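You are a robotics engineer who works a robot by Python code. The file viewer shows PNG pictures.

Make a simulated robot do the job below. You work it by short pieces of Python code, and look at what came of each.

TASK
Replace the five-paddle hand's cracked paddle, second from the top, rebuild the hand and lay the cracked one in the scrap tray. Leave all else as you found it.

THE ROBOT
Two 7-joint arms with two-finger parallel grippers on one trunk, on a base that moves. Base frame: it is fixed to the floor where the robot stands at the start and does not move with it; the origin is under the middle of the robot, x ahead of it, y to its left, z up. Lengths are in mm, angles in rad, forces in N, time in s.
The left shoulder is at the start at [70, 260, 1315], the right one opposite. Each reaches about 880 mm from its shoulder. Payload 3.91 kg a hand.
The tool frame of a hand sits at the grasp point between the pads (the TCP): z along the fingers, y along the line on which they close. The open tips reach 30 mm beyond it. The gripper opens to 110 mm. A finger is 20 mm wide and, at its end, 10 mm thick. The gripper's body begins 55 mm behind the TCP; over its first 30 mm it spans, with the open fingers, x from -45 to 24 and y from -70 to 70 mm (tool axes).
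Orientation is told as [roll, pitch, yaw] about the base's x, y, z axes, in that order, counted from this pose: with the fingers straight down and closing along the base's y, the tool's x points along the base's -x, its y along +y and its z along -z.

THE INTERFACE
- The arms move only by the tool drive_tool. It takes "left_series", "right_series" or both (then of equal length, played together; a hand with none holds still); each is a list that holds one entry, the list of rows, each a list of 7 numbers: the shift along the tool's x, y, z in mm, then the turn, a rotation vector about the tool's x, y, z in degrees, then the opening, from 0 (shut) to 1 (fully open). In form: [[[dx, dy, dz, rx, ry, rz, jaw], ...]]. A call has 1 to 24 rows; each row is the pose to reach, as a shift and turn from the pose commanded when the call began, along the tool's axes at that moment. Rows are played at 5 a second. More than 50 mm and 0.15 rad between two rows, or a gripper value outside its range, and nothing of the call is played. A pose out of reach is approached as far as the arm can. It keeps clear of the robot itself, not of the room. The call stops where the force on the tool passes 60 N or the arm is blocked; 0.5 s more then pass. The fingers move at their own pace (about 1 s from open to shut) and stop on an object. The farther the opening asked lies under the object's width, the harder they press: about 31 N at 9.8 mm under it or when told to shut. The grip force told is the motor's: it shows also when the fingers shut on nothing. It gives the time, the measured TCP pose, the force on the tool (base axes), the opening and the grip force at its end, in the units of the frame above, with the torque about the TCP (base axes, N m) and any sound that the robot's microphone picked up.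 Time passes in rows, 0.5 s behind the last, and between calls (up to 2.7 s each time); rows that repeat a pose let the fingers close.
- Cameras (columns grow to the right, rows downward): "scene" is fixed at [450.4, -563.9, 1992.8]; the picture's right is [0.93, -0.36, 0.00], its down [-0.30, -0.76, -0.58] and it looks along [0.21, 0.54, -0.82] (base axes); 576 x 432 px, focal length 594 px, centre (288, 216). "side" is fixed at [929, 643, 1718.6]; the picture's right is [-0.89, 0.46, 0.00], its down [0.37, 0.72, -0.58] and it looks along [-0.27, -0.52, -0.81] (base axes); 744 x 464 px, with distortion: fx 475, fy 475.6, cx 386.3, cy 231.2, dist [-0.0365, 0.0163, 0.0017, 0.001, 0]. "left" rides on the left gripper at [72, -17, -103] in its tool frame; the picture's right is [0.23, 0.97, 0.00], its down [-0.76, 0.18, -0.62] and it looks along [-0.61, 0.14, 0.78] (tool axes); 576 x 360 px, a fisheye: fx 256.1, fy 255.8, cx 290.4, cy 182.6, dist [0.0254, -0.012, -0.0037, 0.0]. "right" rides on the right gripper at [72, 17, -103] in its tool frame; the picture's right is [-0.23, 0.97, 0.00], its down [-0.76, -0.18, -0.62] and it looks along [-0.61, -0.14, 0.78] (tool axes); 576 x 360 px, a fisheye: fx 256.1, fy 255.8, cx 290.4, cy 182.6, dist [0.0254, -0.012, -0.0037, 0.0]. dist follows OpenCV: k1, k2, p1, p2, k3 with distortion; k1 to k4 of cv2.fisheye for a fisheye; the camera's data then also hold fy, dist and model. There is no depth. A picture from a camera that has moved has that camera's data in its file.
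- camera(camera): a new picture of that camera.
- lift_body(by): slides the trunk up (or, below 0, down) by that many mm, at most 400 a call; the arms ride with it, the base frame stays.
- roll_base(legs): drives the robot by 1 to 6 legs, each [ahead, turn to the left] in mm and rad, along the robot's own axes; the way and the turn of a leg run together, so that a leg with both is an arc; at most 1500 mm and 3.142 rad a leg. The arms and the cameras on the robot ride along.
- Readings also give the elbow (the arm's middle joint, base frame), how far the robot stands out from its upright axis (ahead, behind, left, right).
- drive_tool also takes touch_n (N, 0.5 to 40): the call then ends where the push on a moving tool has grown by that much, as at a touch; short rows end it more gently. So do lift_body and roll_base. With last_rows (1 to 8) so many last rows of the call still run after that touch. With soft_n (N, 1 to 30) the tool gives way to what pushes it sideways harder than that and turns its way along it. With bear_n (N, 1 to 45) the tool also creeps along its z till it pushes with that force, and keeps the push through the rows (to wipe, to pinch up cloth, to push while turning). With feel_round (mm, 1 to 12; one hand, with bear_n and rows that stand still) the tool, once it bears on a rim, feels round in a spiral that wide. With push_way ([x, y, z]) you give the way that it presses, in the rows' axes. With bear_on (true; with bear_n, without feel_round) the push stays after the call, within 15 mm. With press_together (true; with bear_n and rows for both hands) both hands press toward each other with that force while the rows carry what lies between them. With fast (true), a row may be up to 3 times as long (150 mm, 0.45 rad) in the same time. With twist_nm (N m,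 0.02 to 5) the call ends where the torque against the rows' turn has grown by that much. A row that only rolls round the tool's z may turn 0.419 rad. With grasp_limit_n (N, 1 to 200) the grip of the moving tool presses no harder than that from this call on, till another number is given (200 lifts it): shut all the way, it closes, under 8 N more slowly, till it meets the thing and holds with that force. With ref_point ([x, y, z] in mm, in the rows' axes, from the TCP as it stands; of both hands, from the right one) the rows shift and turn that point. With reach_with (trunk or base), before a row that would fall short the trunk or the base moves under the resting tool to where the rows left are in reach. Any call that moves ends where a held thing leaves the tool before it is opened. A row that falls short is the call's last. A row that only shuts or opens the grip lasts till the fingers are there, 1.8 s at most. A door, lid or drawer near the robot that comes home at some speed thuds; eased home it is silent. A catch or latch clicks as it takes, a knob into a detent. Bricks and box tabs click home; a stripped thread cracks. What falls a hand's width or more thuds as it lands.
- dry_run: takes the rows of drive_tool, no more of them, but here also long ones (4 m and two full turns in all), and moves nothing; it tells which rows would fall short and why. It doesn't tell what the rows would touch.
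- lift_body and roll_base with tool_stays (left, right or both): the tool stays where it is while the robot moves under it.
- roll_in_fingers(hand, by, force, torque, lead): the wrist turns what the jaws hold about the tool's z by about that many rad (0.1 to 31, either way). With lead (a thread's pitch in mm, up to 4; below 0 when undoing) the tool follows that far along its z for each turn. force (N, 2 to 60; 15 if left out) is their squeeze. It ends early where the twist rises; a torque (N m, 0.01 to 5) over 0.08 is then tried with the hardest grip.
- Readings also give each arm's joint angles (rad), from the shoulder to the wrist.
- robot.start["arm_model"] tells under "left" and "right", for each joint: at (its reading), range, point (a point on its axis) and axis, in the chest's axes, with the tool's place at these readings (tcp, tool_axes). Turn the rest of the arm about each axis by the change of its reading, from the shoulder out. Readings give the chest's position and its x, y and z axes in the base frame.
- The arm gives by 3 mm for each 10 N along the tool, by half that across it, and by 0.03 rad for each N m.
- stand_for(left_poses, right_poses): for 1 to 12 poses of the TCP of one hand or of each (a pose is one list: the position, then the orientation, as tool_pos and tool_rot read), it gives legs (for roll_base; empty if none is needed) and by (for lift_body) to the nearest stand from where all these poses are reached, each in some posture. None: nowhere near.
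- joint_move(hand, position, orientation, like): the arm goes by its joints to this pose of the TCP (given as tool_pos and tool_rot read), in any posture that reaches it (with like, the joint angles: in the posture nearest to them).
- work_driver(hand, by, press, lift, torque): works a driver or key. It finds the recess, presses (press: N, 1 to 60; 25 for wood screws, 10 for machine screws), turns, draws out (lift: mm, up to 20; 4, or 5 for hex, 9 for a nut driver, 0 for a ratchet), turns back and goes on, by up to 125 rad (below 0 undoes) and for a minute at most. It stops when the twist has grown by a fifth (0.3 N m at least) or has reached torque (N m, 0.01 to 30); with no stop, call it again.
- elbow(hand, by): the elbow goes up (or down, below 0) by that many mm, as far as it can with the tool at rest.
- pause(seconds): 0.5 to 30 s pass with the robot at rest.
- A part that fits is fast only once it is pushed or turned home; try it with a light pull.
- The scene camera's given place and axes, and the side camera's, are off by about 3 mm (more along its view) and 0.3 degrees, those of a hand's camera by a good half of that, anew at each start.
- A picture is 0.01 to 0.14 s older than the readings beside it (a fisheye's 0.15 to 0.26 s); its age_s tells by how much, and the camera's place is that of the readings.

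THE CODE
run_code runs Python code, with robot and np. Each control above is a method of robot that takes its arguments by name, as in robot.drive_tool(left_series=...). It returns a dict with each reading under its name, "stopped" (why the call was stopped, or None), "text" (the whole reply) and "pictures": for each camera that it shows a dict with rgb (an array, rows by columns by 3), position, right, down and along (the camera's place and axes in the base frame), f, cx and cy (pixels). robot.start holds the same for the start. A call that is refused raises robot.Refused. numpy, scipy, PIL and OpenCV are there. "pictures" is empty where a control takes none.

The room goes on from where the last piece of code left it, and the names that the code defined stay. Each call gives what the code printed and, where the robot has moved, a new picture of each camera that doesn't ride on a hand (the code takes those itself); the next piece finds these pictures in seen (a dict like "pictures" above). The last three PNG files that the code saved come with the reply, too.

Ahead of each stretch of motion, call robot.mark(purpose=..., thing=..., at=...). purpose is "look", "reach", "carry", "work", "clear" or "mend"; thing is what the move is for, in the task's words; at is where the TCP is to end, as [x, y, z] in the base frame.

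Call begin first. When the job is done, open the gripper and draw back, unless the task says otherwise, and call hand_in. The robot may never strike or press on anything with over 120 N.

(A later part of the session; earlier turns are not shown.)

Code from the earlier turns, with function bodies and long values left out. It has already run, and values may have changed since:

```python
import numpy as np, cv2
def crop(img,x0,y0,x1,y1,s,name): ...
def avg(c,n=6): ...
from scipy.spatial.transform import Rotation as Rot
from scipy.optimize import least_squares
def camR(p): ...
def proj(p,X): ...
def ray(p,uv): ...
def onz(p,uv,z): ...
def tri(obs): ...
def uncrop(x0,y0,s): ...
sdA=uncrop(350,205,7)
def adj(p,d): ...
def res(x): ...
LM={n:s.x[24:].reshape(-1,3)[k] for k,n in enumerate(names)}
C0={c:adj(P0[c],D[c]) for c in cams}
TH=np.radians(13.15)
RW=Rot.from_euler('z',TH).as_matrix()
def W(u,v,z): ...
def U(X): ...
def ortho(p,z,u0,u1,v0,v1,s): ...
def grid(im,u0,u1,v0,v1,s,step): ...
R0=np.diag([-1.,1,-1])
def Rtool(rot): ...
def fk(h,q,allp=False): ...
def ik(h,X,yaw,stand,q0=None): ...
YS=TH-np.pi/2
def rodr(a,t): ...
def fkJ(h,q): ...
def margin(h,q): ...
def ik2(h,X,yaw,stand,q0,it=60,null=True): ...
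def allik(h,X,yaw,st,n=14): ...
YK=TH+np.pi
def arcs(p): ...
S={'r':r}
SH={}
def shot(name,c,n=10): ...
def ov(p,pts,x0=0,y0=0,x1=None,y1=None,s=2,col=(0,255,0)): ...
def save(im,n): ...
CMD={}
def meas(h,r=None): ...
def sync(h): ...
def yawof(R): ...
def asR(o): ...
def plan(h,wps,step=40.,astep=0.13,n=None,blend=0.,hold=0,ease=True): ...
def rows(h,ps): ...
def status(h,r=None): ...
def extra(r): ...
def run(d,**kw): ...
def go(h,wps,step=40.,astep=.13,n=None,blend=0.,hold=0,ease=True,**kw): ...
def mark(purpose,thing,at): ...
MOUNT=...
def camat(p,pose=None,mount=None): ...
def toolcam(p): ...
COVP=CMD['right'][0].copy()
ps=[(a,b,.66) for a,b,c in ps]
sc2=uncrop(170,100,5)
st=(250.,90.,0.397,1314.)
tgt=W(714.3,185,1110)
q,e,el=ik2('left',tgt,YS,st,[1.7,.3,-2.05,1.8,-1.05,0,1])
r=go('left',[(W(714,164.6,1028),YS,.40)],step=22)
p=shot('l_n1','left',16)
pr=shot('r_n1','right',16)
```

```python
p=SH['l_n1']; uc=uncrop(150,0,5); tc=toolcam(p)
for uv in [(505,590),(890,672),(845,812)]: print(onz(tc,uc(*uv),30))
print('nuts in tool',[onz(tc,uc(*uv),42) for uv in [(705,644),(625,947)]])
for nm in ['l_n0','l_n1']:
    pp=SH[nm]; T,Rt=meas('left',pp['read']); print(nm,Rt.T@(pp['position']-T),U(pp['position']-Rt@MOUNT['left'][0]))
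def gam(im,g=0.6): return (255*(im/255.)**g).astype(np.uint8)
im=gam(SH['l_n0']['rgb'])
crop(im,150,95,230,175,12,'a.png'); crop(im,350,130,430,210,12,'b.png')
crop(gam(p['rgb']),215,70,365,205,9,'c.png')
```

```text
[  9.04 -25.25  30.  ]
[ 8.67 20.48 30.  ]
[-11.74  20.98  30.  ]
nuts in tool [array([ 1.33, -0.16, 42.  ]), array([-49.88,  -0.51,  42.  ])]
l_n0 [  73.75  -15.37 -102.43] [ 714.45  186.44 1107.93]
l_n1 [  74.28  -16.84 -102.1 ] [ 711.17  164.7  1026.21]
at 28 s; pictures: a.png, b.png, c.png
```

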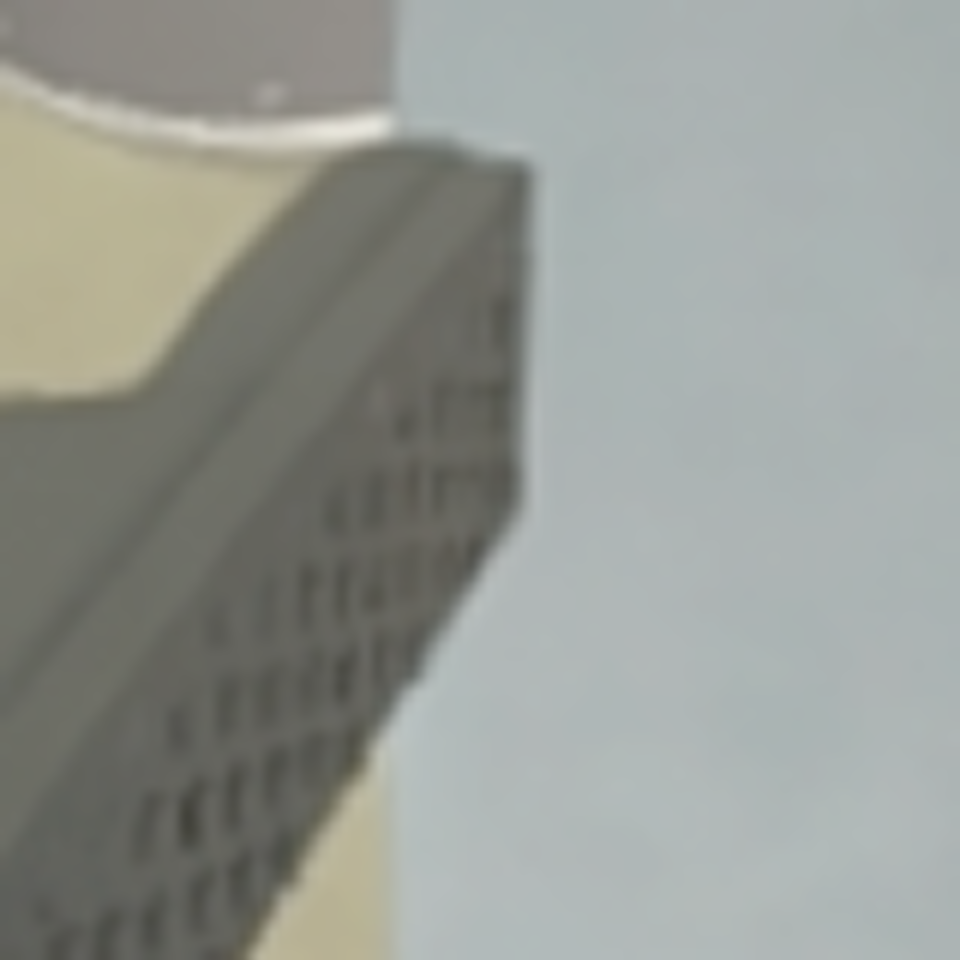

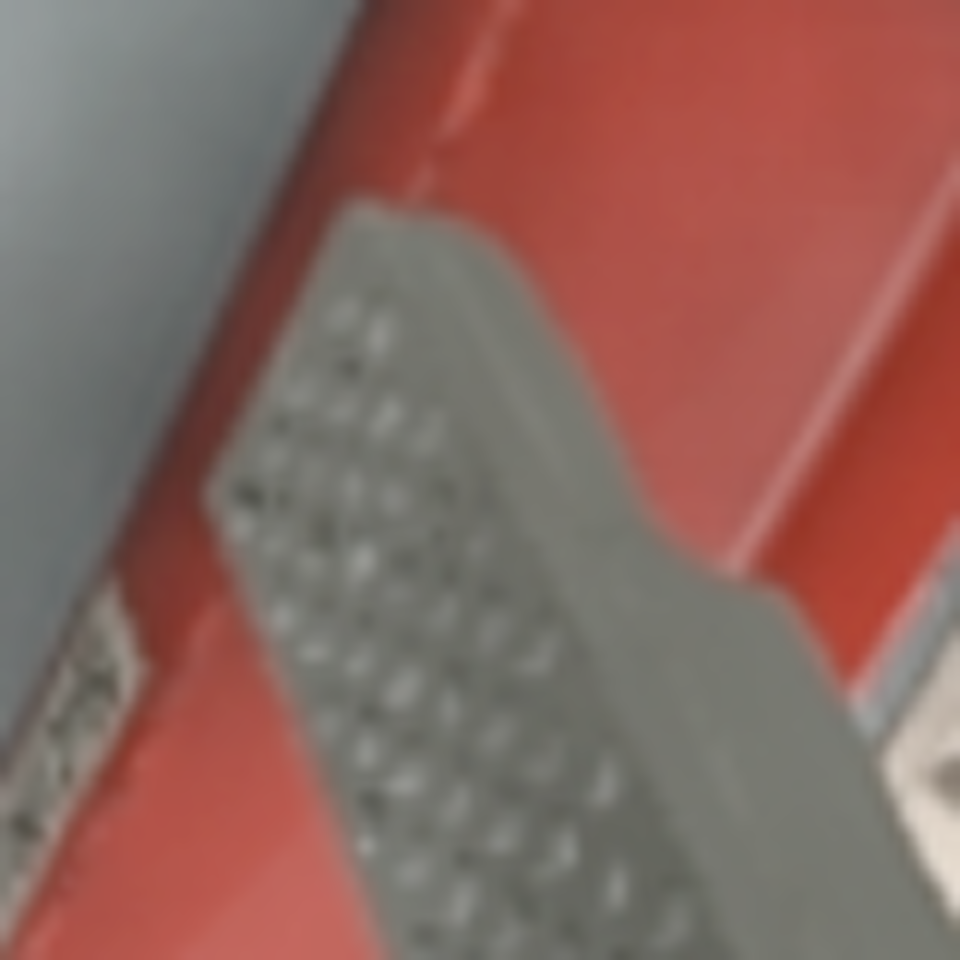

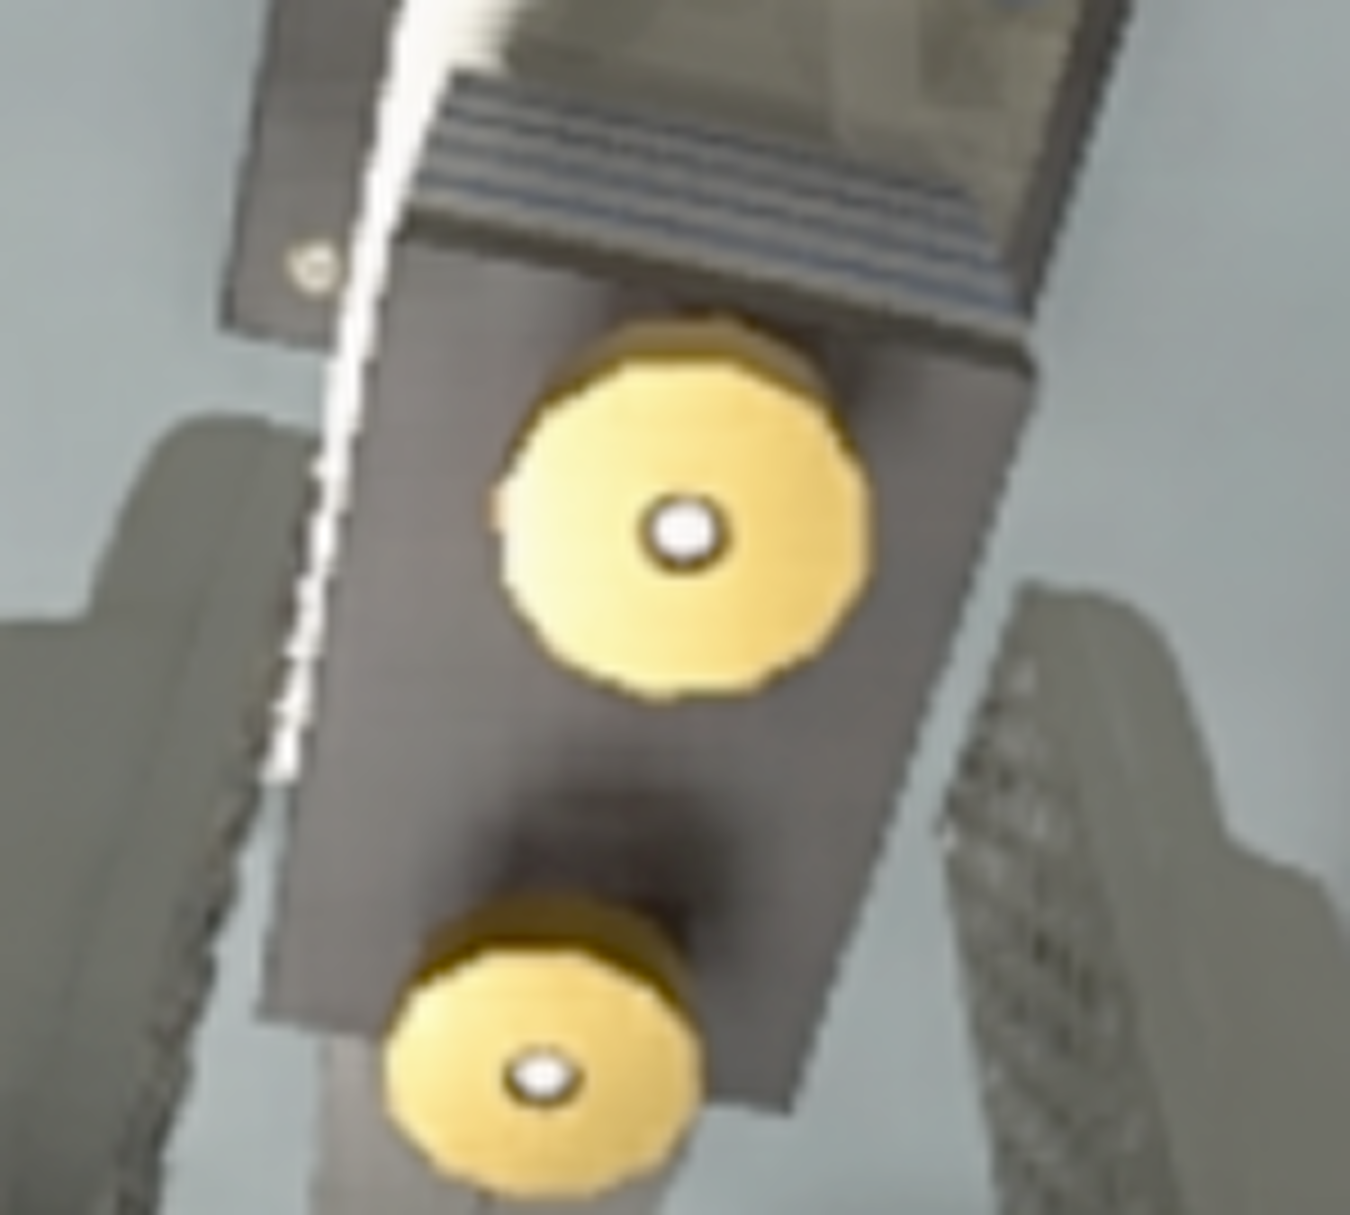

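```python
p=SH['l_n0']; tc=toolcam(p); a=uncrop(150,95,12); b=uncrop(350,130,12)
obsL=[(a(533,160),(10,-1,109.7)),(a(522,512),(-10,-1,109.7)),(b(347,197),(10,1,109.7)),(b(200,495),(-10,1,109.7))]
c=uncrop(215,70,9); obsL+=[(c(1022,578),(10,1,43.7)),(c(938,825),(-10,1,43.7))]
for uv,m in obsL: print(m,onz(tc,uv,30))
MOUNT['left']=(np.array([73.4,-14.4,-103.3]),MOUNT['left'][1])
tc=toolcam(SH['l_n1']); nb=onz(tc,c(685,530),42); print(nb)
T,Rt=meas('left'); print(U(T+Rt@nb))
# the command is re-tied to where the hand really is
CMD['left']=(W(711.7,162.6,1027.6),CMD['left'][1])
mark('reach','rear thumb nut',W(713.8,164.8,1006))
r=go('left',[(W(713.8,164.8,1006),YS,.34)],step=10)
p=shot('l_n2','left',16); pr=shot('r_n2','right',16)
crop(gam(p['rgb']),215,80,365,215,9,'a.png')
crop(gam(pr['rgb']),40,160,200,280,9,'b.png')
```

```text
(10, -1, 109.7) [  9.17 -58.93  30.  ]
(-10, -1, 109.7) [-10.6  -58.89  30.  ]
(10, 1, 109.7) [ 8.89 54.27 30.  ]
(-10, 1, 109.7) [-10.93  54.    30.  ]
(10, 1, 43.7) [ 8.89 20.73 30.  ]
(-10, 1, 43.7) [-11.15  20.92  30.  ]
[ 2.8   2.07 42.  ]
[713.35 165.3  985.6 ]
left t 29.7 uvz [ 715.08  166.28 1007.2 ] rot [-0.005, 0.0, -1.572] cmd [ 713.8  164.8 1006. ] F [ 0.13 -0.75  0.6 ] T [ 0.05 -0.02  0.02] w 37.5 g 0.1 q [ 1.81  0.07 -2.1   1.82 -1.02  0.12  1.54] stop: None
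   > left joints allow a turn about the tool's z of: [4.712, -1.571]
at 30 s; pictures: scene, side, a.png, b.png
```

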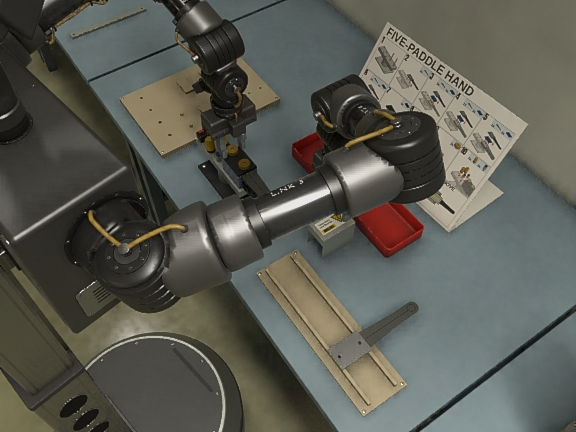

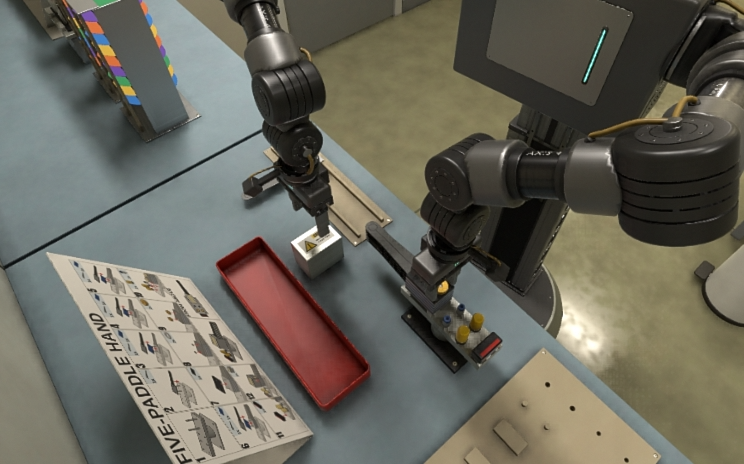

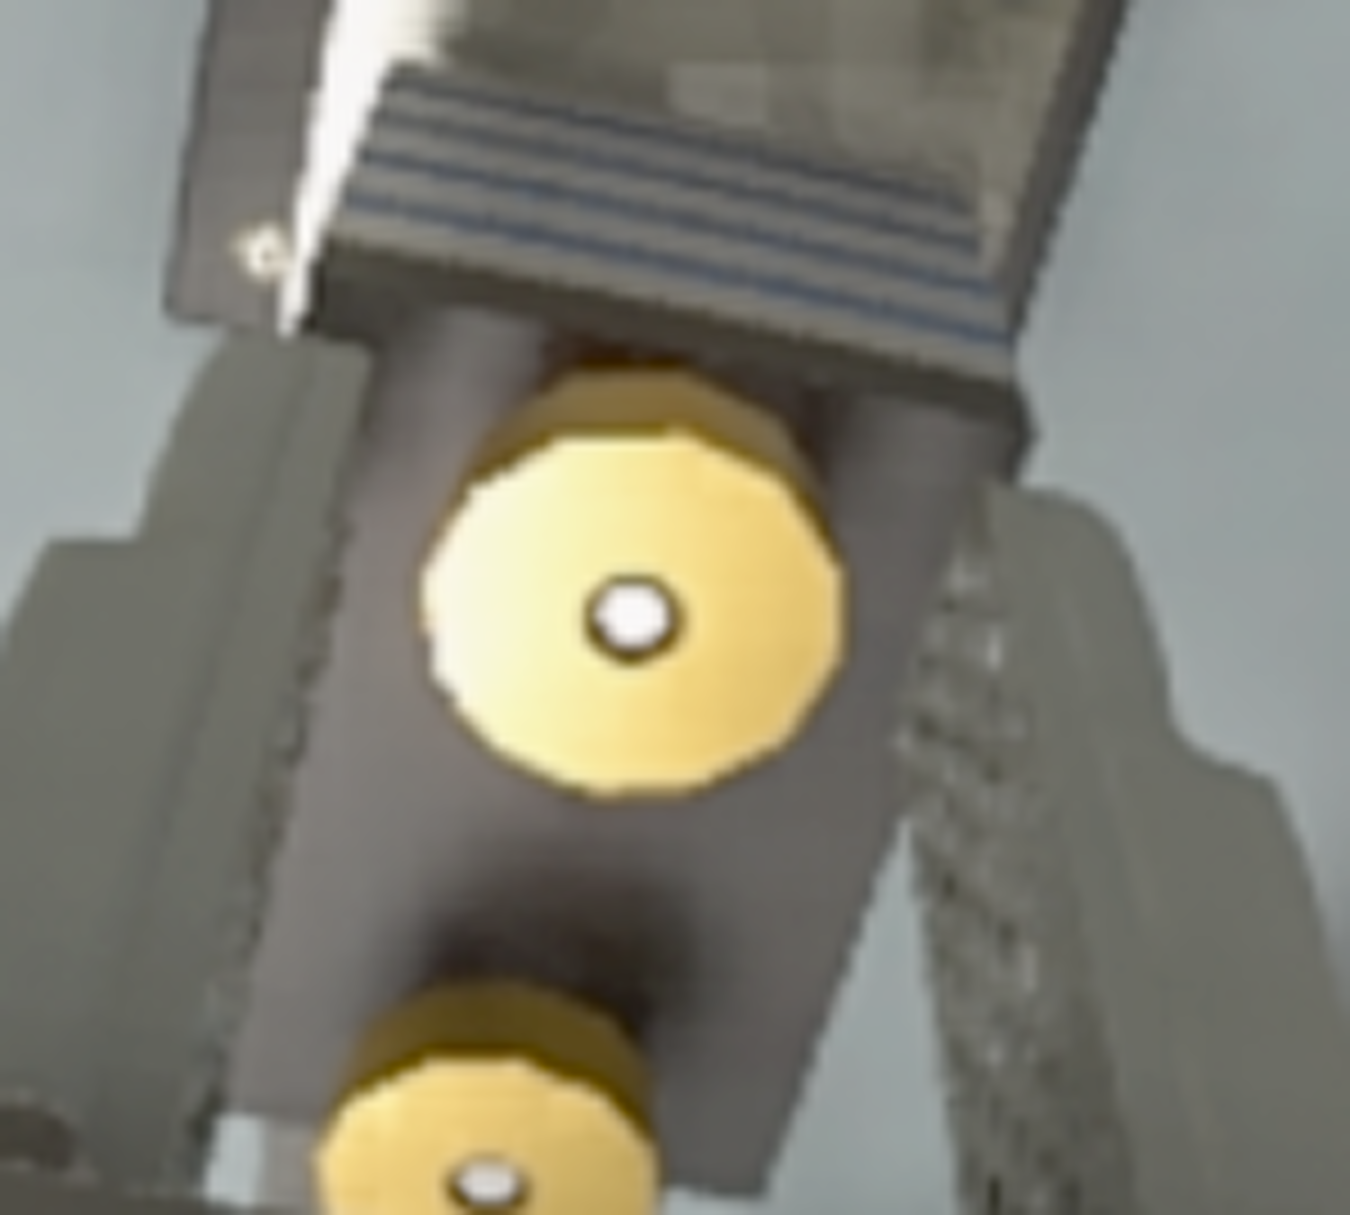

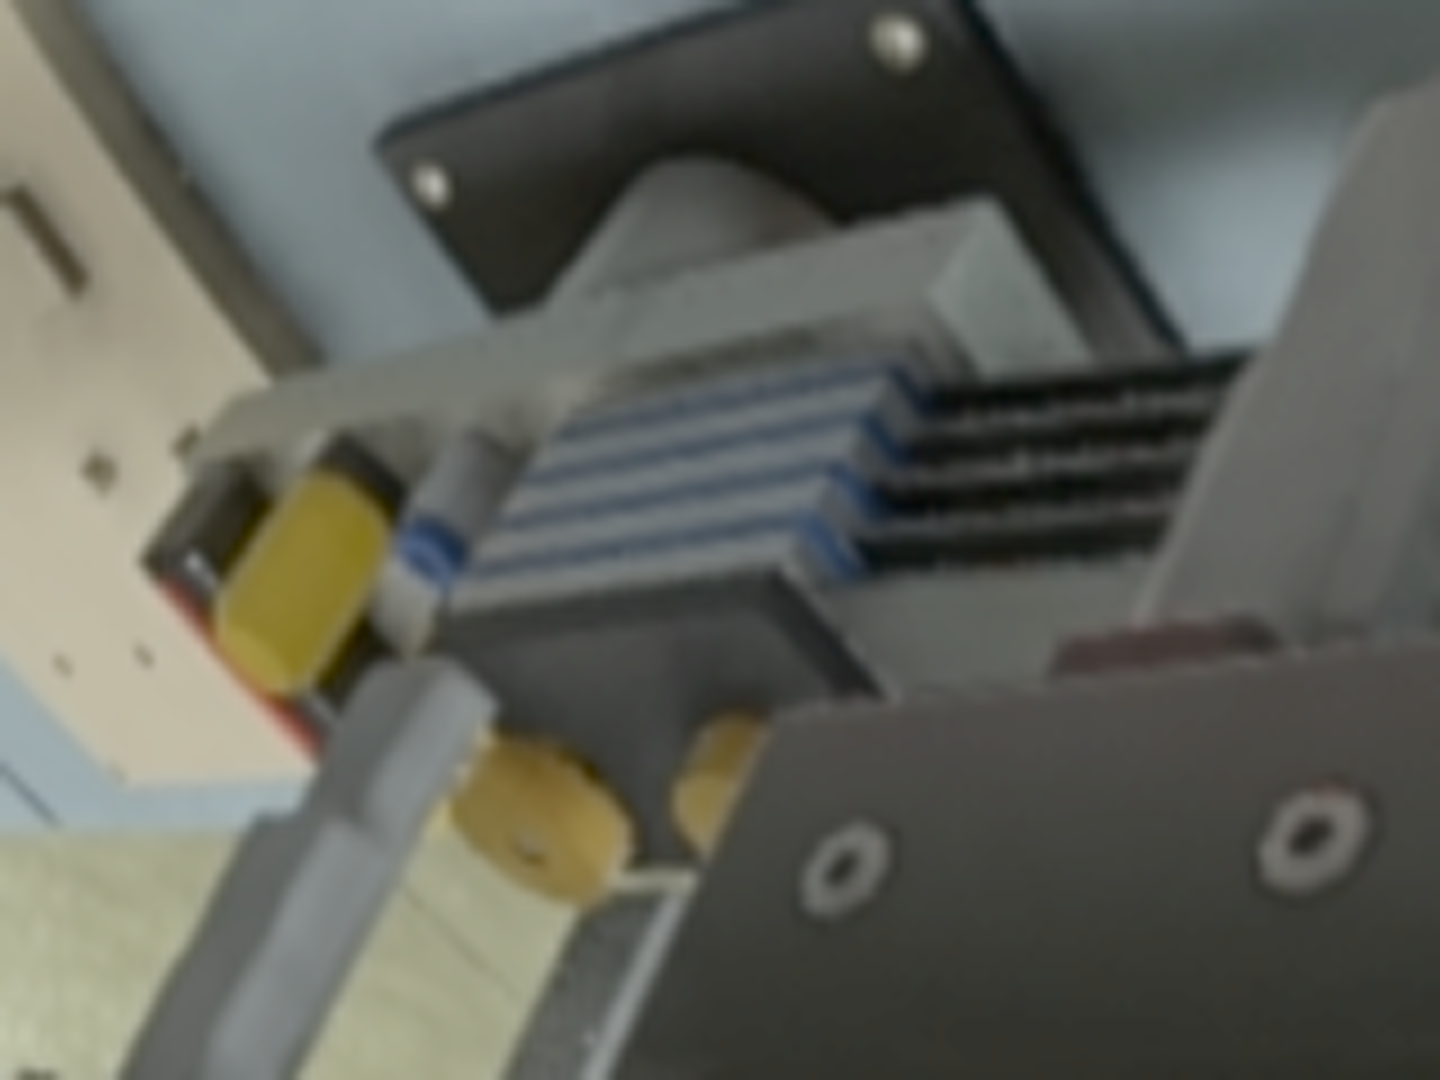

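```python
from scipy.ndimage import map_coordinates, gaussian_filter
MOUNT['left']=(np.array([72.1,-14.1,-101.9]),MOUNT['left'][1])
MOUNT['right']=(np.array([72.0,16.4,-102.7]),MOUNT['right'][1])
def circ(u,v,z,r,a0=0,a1=360,n=24):
    a=np.radians(np.linspace(a0,a1,n,endpoint=(a1-a0)%360!=0)); return np.stack([u+r*np.cos(a),v+r*np.sin(a),np.full(n,z)],1),np.stack([-np.sin(a),np.cos(a),0*a],1)
def seg(A,B,n=14,t0=.08,t1=.92):
    A=np.array(A,float);B=np.array(B,float); t=np.linspace(t0,t1,n)[:,None]; return A+(B-A)*t,np.tile((B-A)/np.linalg.norm(B-A),(n,1))
def edges(p,Xw,Tw,rad=2.5,minc=6,wid=1.5):
    if 'sp' not in p: p['sp']=[gaussian_filter(p['rgb'][...,k].astype(float),.5) for k in range(3)]
    a=proj(p,Xw); t=proj(p,Xw+.1*Tw)-a; t/=np.linalg.norm(t,axis=1)[:,None]; nn=np.stack([t[:,1],-t[:,0]],1)
    s=np.arange(-rad-.5,rad+.51,.125); w=np.linspace(-wid,wid,5)
    G=a[:,None,None,:]+s[None,:,None,None]*nn[:,None,None,:]+w[None,None,:,None]*t[:,None,None,:]
    I=np.stack([map_coordinates(c,[G[...,1],G[...,0]],order=3,mode='nearest',prefilter=False).mean(2) for c in p['sp']],-1)
    g=np.linalg.norm(I[:,8:]-I[:,:-8],axis=-1); ss=s[4:-4]
    k=np.argmax(g*np.exp(-.5*(ss/(1.5*rad))**2),1); ok=(k>0)&(k<len(ss)-1); i=np.arange(len(k)); kk=np.clip(k,1,len(ss)-2)
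    for _ in range(6):
        kk=np.clip(kk+(g[i,kk+1]>g[i,kk])*1-(g[i,kk-1]>g[i,kk])*1,1,len(ss)-2)
    d=(g[i,kk-1]-g[i,kk+1])/(2*(g[i,kk-1]-2*g[i,kk]+g[i,kk+1])-1e-9)
    off=ss[kk]+np.clip(d,-1,1)*.125
    ok&=(g[i,kk]>minc)&(np.abs(off)<rad-.15)&(a[:,0]>2)&(a[:,1]>2)&(a[:,0]<p['rgb'].shape[1]-3)&(a[:,1]<p['rgb'].shape[0]-3)
    return a+off[:,None]*nn,nn,ok
def posed(p,d):
    T,R=meas(p['cam'],p['read']); return T+RW@d[:3],Rot.from_rotvec(RW@d[3:]).as_matrix()@R
def fit(views,M,free,prims,rads=(3,2,1.5),sigp=(1.,.003),fixpose=(),show=True,mfree=None):
    """views: {shot: [prim names]}; M: params; free: {param: sigma}; prims(M)->{name:(X,T)} in table axes"""
    vn=list(views); fn=list(free); M0=dict(M); sg=np.array([sigp[0]]*3+[sigp[1]]*3)
    x=np.r_[np.concatenate([SH[v].get('d',np.zeros(6))/sg for v in vn]),np.zeros(len(fn))]
    def un(x):
        m=dict(M0); m.update({k:M0[k]+x[6*len(vn)+i]*free[k] for i,k in enumerate(fn)})
        ds=[SH[v]['d'] if v in fixpose else x[6*i:6*i+6]*sg for i,v in enumerate(vn)]
        return m,ds,[camat(SH[v],posed(SH[v],d)) for v,d in zip(vn,ds)]
    for rad in rads:
        m,ds,cs=un(x); pr=prims(m); E={}
        for v,c in zip(vn,cs):
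            for n in views[v]:
                E[v,n]=edges(c,pr[n][0]@RW.T,pr[n][1]@RW.T,rad); SH[v]['sp']=c['sp']
        def res(x,parts=False):
            m,ds,cs=un(x); pr=prims(m); o={}
            for v,c in zip(vn,cs):
                uv=proj(c,np.vstack([pr[n][0] for n in views[v]])@RW.T); k=0
                for n in views[v]:
                    e,nn,ok=E[v,n]; o[v,n]=((uv[k:k+len(e)]-e)*nn).sum(1)[ok]; k+=len(e)
            if parts: return o
            rr=np.concatenate(list(o.values()))/.35; rr=np.sign(rr)*np.sqrt(np.log1p(rr**2))
            return np.r_[rr,x]
        x=least_squares(res,x,max_nfev=12).x
    m,ds,cs=un(x); o=res(x,True)
    for v,d in zip(vn,ds):
        SH[v]['d']=d; T,R=posed(SH[v],d); SH[v]['pose']=(T,R)
        if show: print(v,'tool',U(T),'rot',np.round(Rot.from_matrix(R@R0).as_euler('xyz')-[0,0,TH],4).tolist(),'d',d[:3],' '.join('%s:%d/%.2f'%(n,len(o[v,n]),np.sqrt(np.mean(o[v,n]**2)) if len(o[v,n]) else 0) for n in views[v]))
    if fn and show: print({k:round(float(m[k]),3) for k in fn})
    return m
def vcam(v): return camat(SH[v],SH[v].get('pose'))
def draw(v,pr,names,box,s,g=.7):
    q=vcam(v); q['rgb']=gam(q['rgb'],g); return ov(q,np.vstack([pr[n][0] for n in names])@RW.T if names else [],*box,s)
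M=dict(u0=714.,v0=139.2,ca=24.3,cb=37.,cz=969.5,ct=5.,nz=985.6,nr=12.6,hr=2.9,nBu=0,nBv=0,nFu=0,nFv=0,cu=0,cv=0,cp=0,
       bu=18.,bv=65.,bz=941.7,br=2.9,bR=7.2,b1u=0,b1v=0,yv=103.,yz=955.,yr=11.,pw=29.,pz=919.5,fw=46.,fz=858.,fv=-17.)
def fixt(m):
    u,v=m['u0'],m['v0']; o={}
    def rect(pre,cu,cv,cp,a,b,z):
        c,s=np.cos(cp),np.sin(cp); f=lambda x,y:(u+cu+c*x-s*y,v+cv+s*x+c*y,z)
        o[pre+'n']=seg(f(-a,-b),f(-a,b)); o[pre+'f']=seg(f(a,-b),f(a,b)); o[pre+'b']=seg(f(-a,b),f(a,b)); o[pre+'t']=seg(f(-a,-b),f(a,-b))
        o[pre+'t1']=seg(f(-a,-b),f(a,-b),4,.03,.1); o[pre+'t2']=seg(f(-a,-b),f(a,-b),4,.88,.97)
    rect('c',m['cu'],m['cv'],m['cp'],m['ca'],m['cb'],m['cz']); rect('cl',m['cu'],m['cv'],m['cp'],m['ca'],m['cb'],m['cz']-m['ct'])
    for k,sg in [('B',1),('F',-1)]:
        o['nut'+k]=circ(u+m['n'+k+'u'],v+sg*25.4+m['n'+k+'v'],m['nz'],m['nr'],n=36); o['hole'+k]=circ(u+m['n'+k+'u'],v+sg*25.4+m['n'+k+'v'],m['nz'],m['hr'],n=16)
    for k,sg in [('n',-1),('f',1)]:
        du=m['b1u']; dv=m['b1v']*sg
        o['bi'+k]=circ(u+sg*m['bu']+du,v+m['bv']+dv,m['bz'],m['br'],n=20); o['bo'+k]=circ(u+sg*m['bu']+du,v+m['bv']+dv,m['bz'],m['bR'],190,350,12)
        o['y'+k]=circ(u+sg*m['bu'],v+m['yv'],m['yz'],m['yr'],200,340,12)
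        o['p'+k]=seg((u+sg*m['pw'],v+45,m['pz']),(u+sg*m['pw'],v+95,m['pz'])); o['foot'+k]=seg((u+sg*m['fw'],v+0,m['fz']),(u+sg*m['fw'],v+115,m['fz']),20)
    return o
SH['l_n1']['d']=np.array([2.,0,0,0,0,0])*0
pr=fixt(M); nm=['cn','cf','cb','clb','ct1','ct2','nutB','nutF','holeB','holeF','bin','bif','bon','bof','yn','yf','pn','pf','footn','footf']
save(draw('l_n0',pr,nm,(220,0,370,180),7),'a.png'); save(draw('l_n1',pr,nm,(210,0,390,220),6),'b.png'); save(draw('l_n2',pr,nm,(210,0,390,230),6),'c.png')
```

```text
at 30 s; pictures: a.png, b.png, c.png
```

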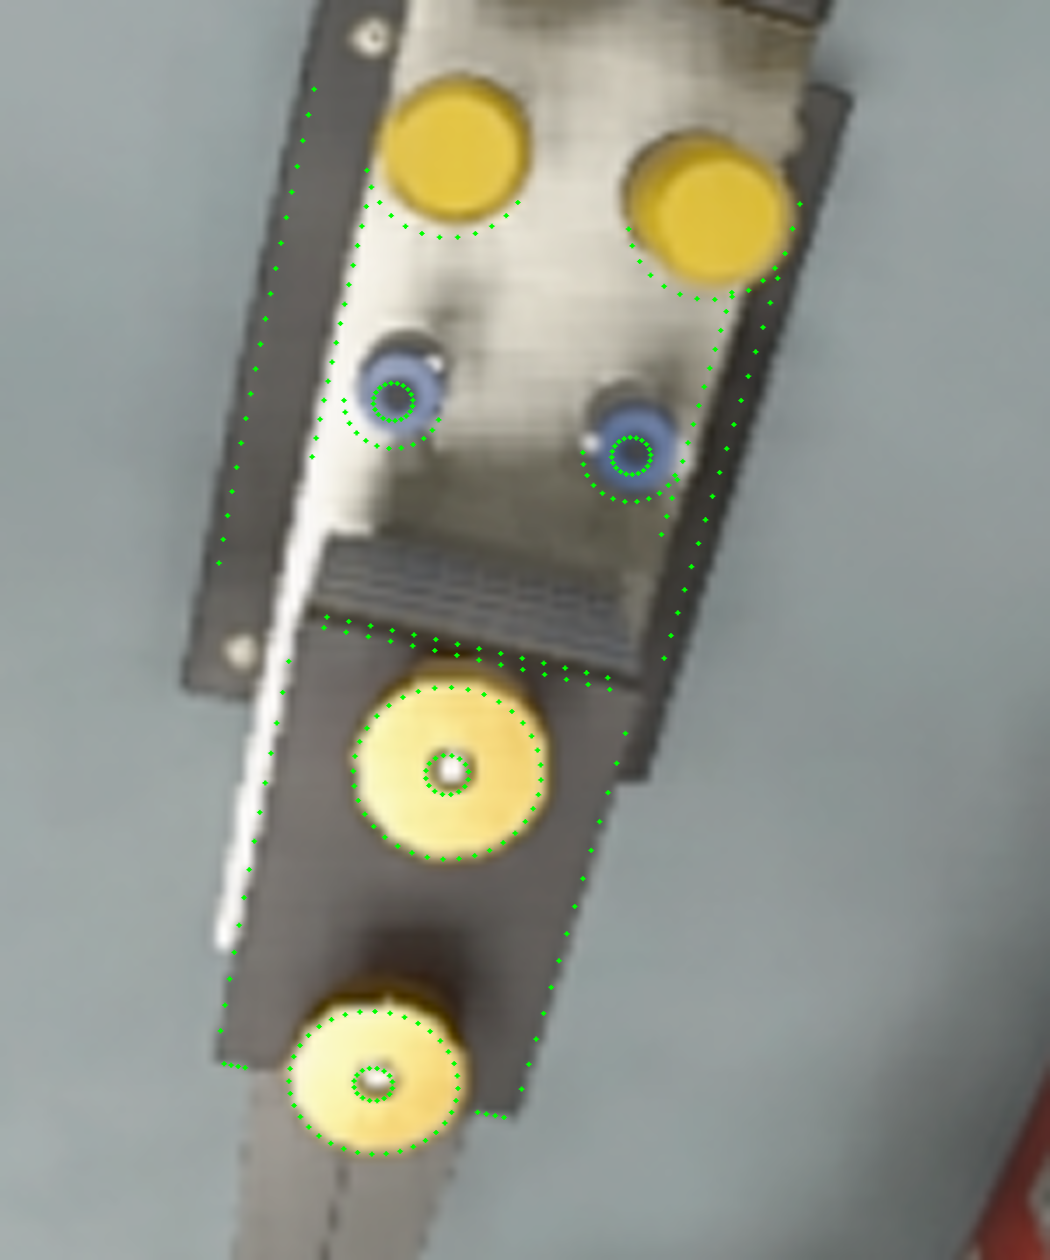

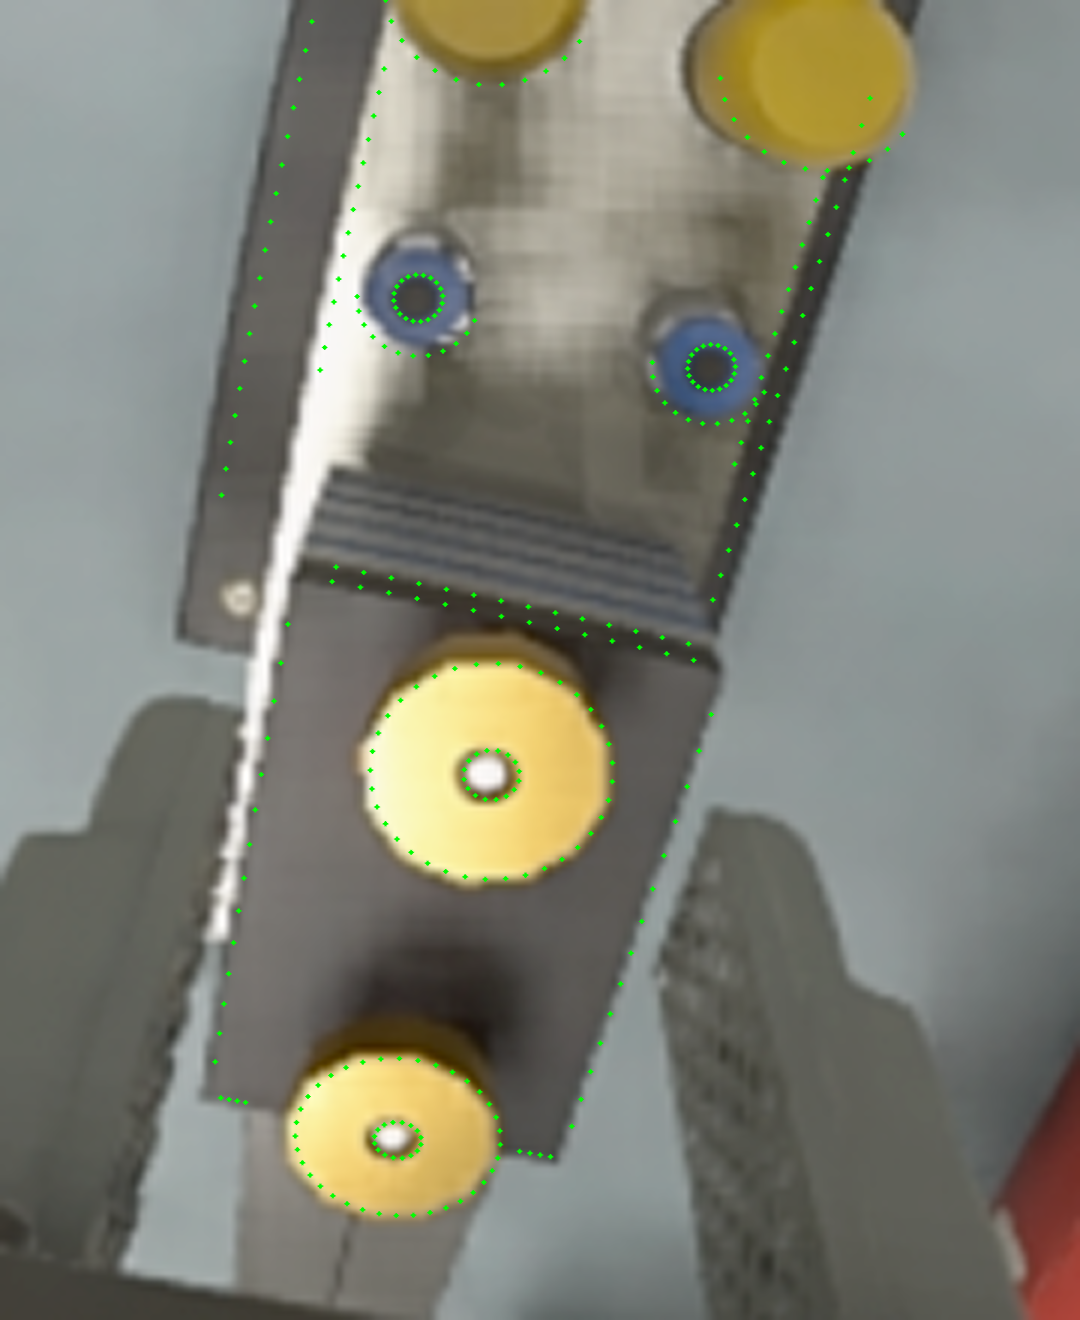

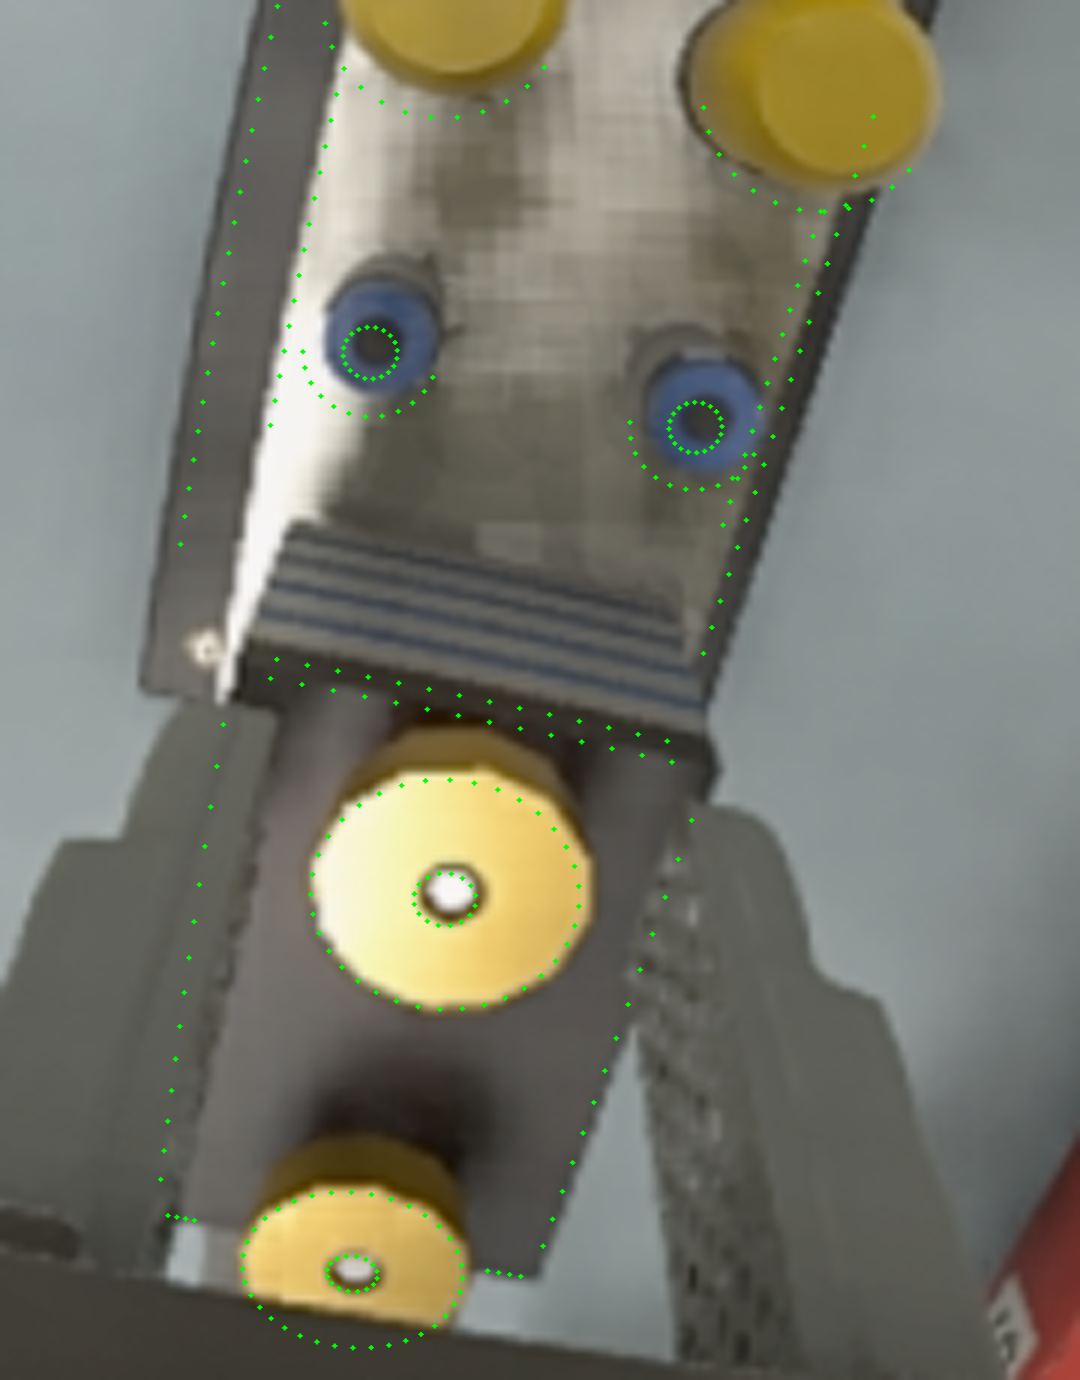

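```python
M.update(fw=50.,pw=30.,bR=6.,yr=10.,yz=958.,nr=12.9,ca=24.6,cb=37.5)
base=['bin','bif','bon','bof','yn','yf','pn','pf','footn','footf']
V={'l_n0':base+['cn','cf','clb','ct1','ct2','nutB','nutF'],'l_n1':base+['cn','cf','cb','clb','ct1','ct2','nutB','nutF'],'l_n2':base+['cb','clb','ct2','nutB']}
free=dict(u0=2,v0=2,ca=1,cb=1,cz=2,ct=1,nz=2,nr=1,cu=.3,cv=.3,cp=.005,bu=1,bv=1,bz=2,br=1,bR=1,b1u=.2,b1v=.1,yv=2,yz=3,yr=1,pw=2,pz=1,fw=2,fz=2)
M=fit(V,M,free,fixt)
pr=fixt(M); save(draw('l_n2',pr,V['l_n2'],(210,0,390,230),6),'a.png')
```

```text
l_n0 tool [ 712.7   184.54 1109.25] rot [0.0036, -0.001, -1.5633] d [-0.52 -0.14  0.25] bin:20/0.23 bif:20/0.27 bon:11/0.40 bof:9/0.11 yn:11/0.30 yf:9/0.38 pn:14/0.10 pf:14/0.09 footn:20/0.12 footf:20/0.09 cn:14/0.21 cf:14/0.15 clb:14/0.16 ct1:4/0.09 ct2:4/0.15 nutB:36/0.13 nutF:36/0.13
l_n1 tool [ 712.09  163.32 1028.05] rot [-0.0019, 0.0032, -1.5672] d [0.69 0.91 0.45] bin:20/0.08 bif:20/0.05 bon:11/0.53 bof:12/0.47 yn:11/0.31 yf:10/0.61 pn:14/0.11 pf:14/0.13 footn:18/0.10 footf:20/0.41 cn:14/0.24 cf:14/0.10 cb:9/0.14 clb:14/0.10 ct1:4/0.07 ct2:4/0.10 nutB:36/0.19 nutF:36/0.17
l_n2 tool [ 714.85  165.43 1006.3 ] rot [-0.0032, 0.0008, -1.5679] d [-0.23 -0.85 -0.9 ] bin:20/0.08 bif:20/0.15 bon:12/0.53 bof:12/0.17 yn:11/0.51 yf:9/0.68 pn:14/0.14 pf:14/0.33 footn:18/0.13 footf:18/0.12 cb:7/0.13 clb:14/0.11 ct2:4/0.10 nutB:36/0.20
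{'u0': 714.23, 'v0': 139.558, 'ca': 24.737, 'cb': 37.202, 'cz': 970.187, 'ct': 7.505, 'nz': 985.339, 'nr': 12.801, 'cu': 0.039, 'cv': -0.078, 'cp': -0.001, 'bu': 17.938, 'bv': 65.618, 'bz': 943.08, 'br': 2.676, 'bR': 5.858, 'b1u': 0.07, 'b1v': 0.005, 'yv': 103.603, 'yz': 953.792, 'yr': 10.461, 'pw': 30.037, 'pz': 919.809, 'fw': 49.905, 'fz': 857.627}
at 30 s; pictures: a.png
```

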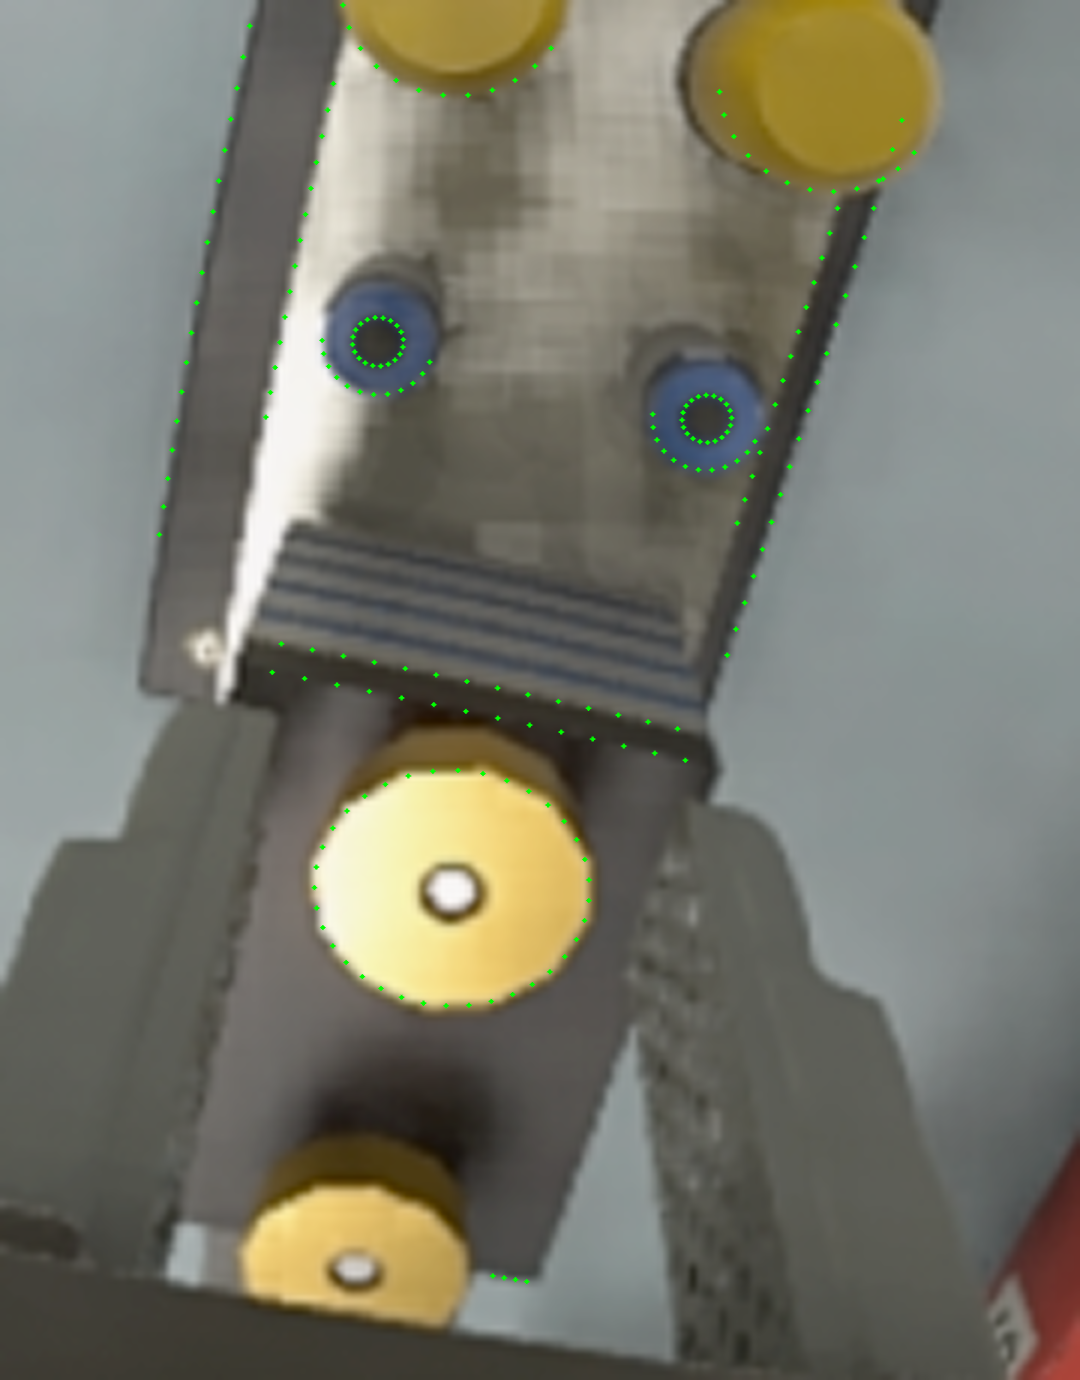

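```python
def resync(h,v):
    """take the fitted pose as the commanded one (orientation kept)"""
    CMD[h]=(SH[v]['pose'][0].copy(),CMD[h][1])
resync('left','l_n2')
NB=np.array([M['u0'],M['v0']+25.4]); NF=np.array([M['u0'],M['v0']-25.4])
mark('work','rear thumb nut',W(*NB,1006.3))
r=run({'left':[(W(*NB,1006.3),asR(YS),.19)]*2})
p=shot('l_n3','left',12)
r=robot.roll_in_fingers(hand='left',by=-31,lead=-1.0,force=20,torque=0.8); S['r']=r
status('left'); extra(r); print({k:v for k,v in r.items() if not k.startswith(('left_','right_')) and k not in('text','pictures')})
p=shot('l_n4','left',12); pr=shot('r_n4','right',12)
crop(gam(p['rgb']),150,0,430,230,5,'a.png')
crop(gam(pr['rgb']),40,160,200,280,9,'b.png')
```

```text
left t 30.7 uvz [ 715.43  167.33 1006.6 ] rot [0.001, 0.001, -1.569] cmd [ 714.23  164.96 1006.3 ] F [-0.54  2.08  0.1 ] T [0.05 0.01 0.  ] w 25.0 g 14.1 q [ 1.81  0.07 -2.1   1.82 -1.02  0.11  1.55] stop: None
   > left joints allow a turn about the tool's z of: [4.712, -1.571]
left t 99.1 uvz [ 715.6   165.44 1009.2 ] rot [-0.007, -0.011, -0.356] cmd [ 714.23  164.96 1006.3 ] F [ 0.27 -0.17 -0.3 ] T [ 0.02 -0.03 -0.03] w 39.2 g 0.0 q [ 1.52  0.17 -1.68  1.77 -1.46 -0.08  2.65] stop: None
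   > left_mean force: [-0.3, -0.06, -0.03]
   > right_mean force: [0.17, 0.07, -0.2]
   > fingers rolled: -16.93
   > strokes: 6
{'stopped': None, 't': 99.1, 'trunk travel left (down, up)': [-837.0, 103.0], 'robot x, y, heading': [248.5, 89.3, 0.396], 'stands out': [611.0, 284.0, 348.0, 482.0], 'chest position': [251.1, 90.1, 1324.5], 'chest axes': [[0.9219, 0.3874, -0.0002], [-0.3874, 0.9219, 0.0001], [0.0002, 0.0, 1.0]], 'fingers rolled': -16.93, 'strokes': 6}
at 99 s; pictures: scene, side, a.png, b.png
```

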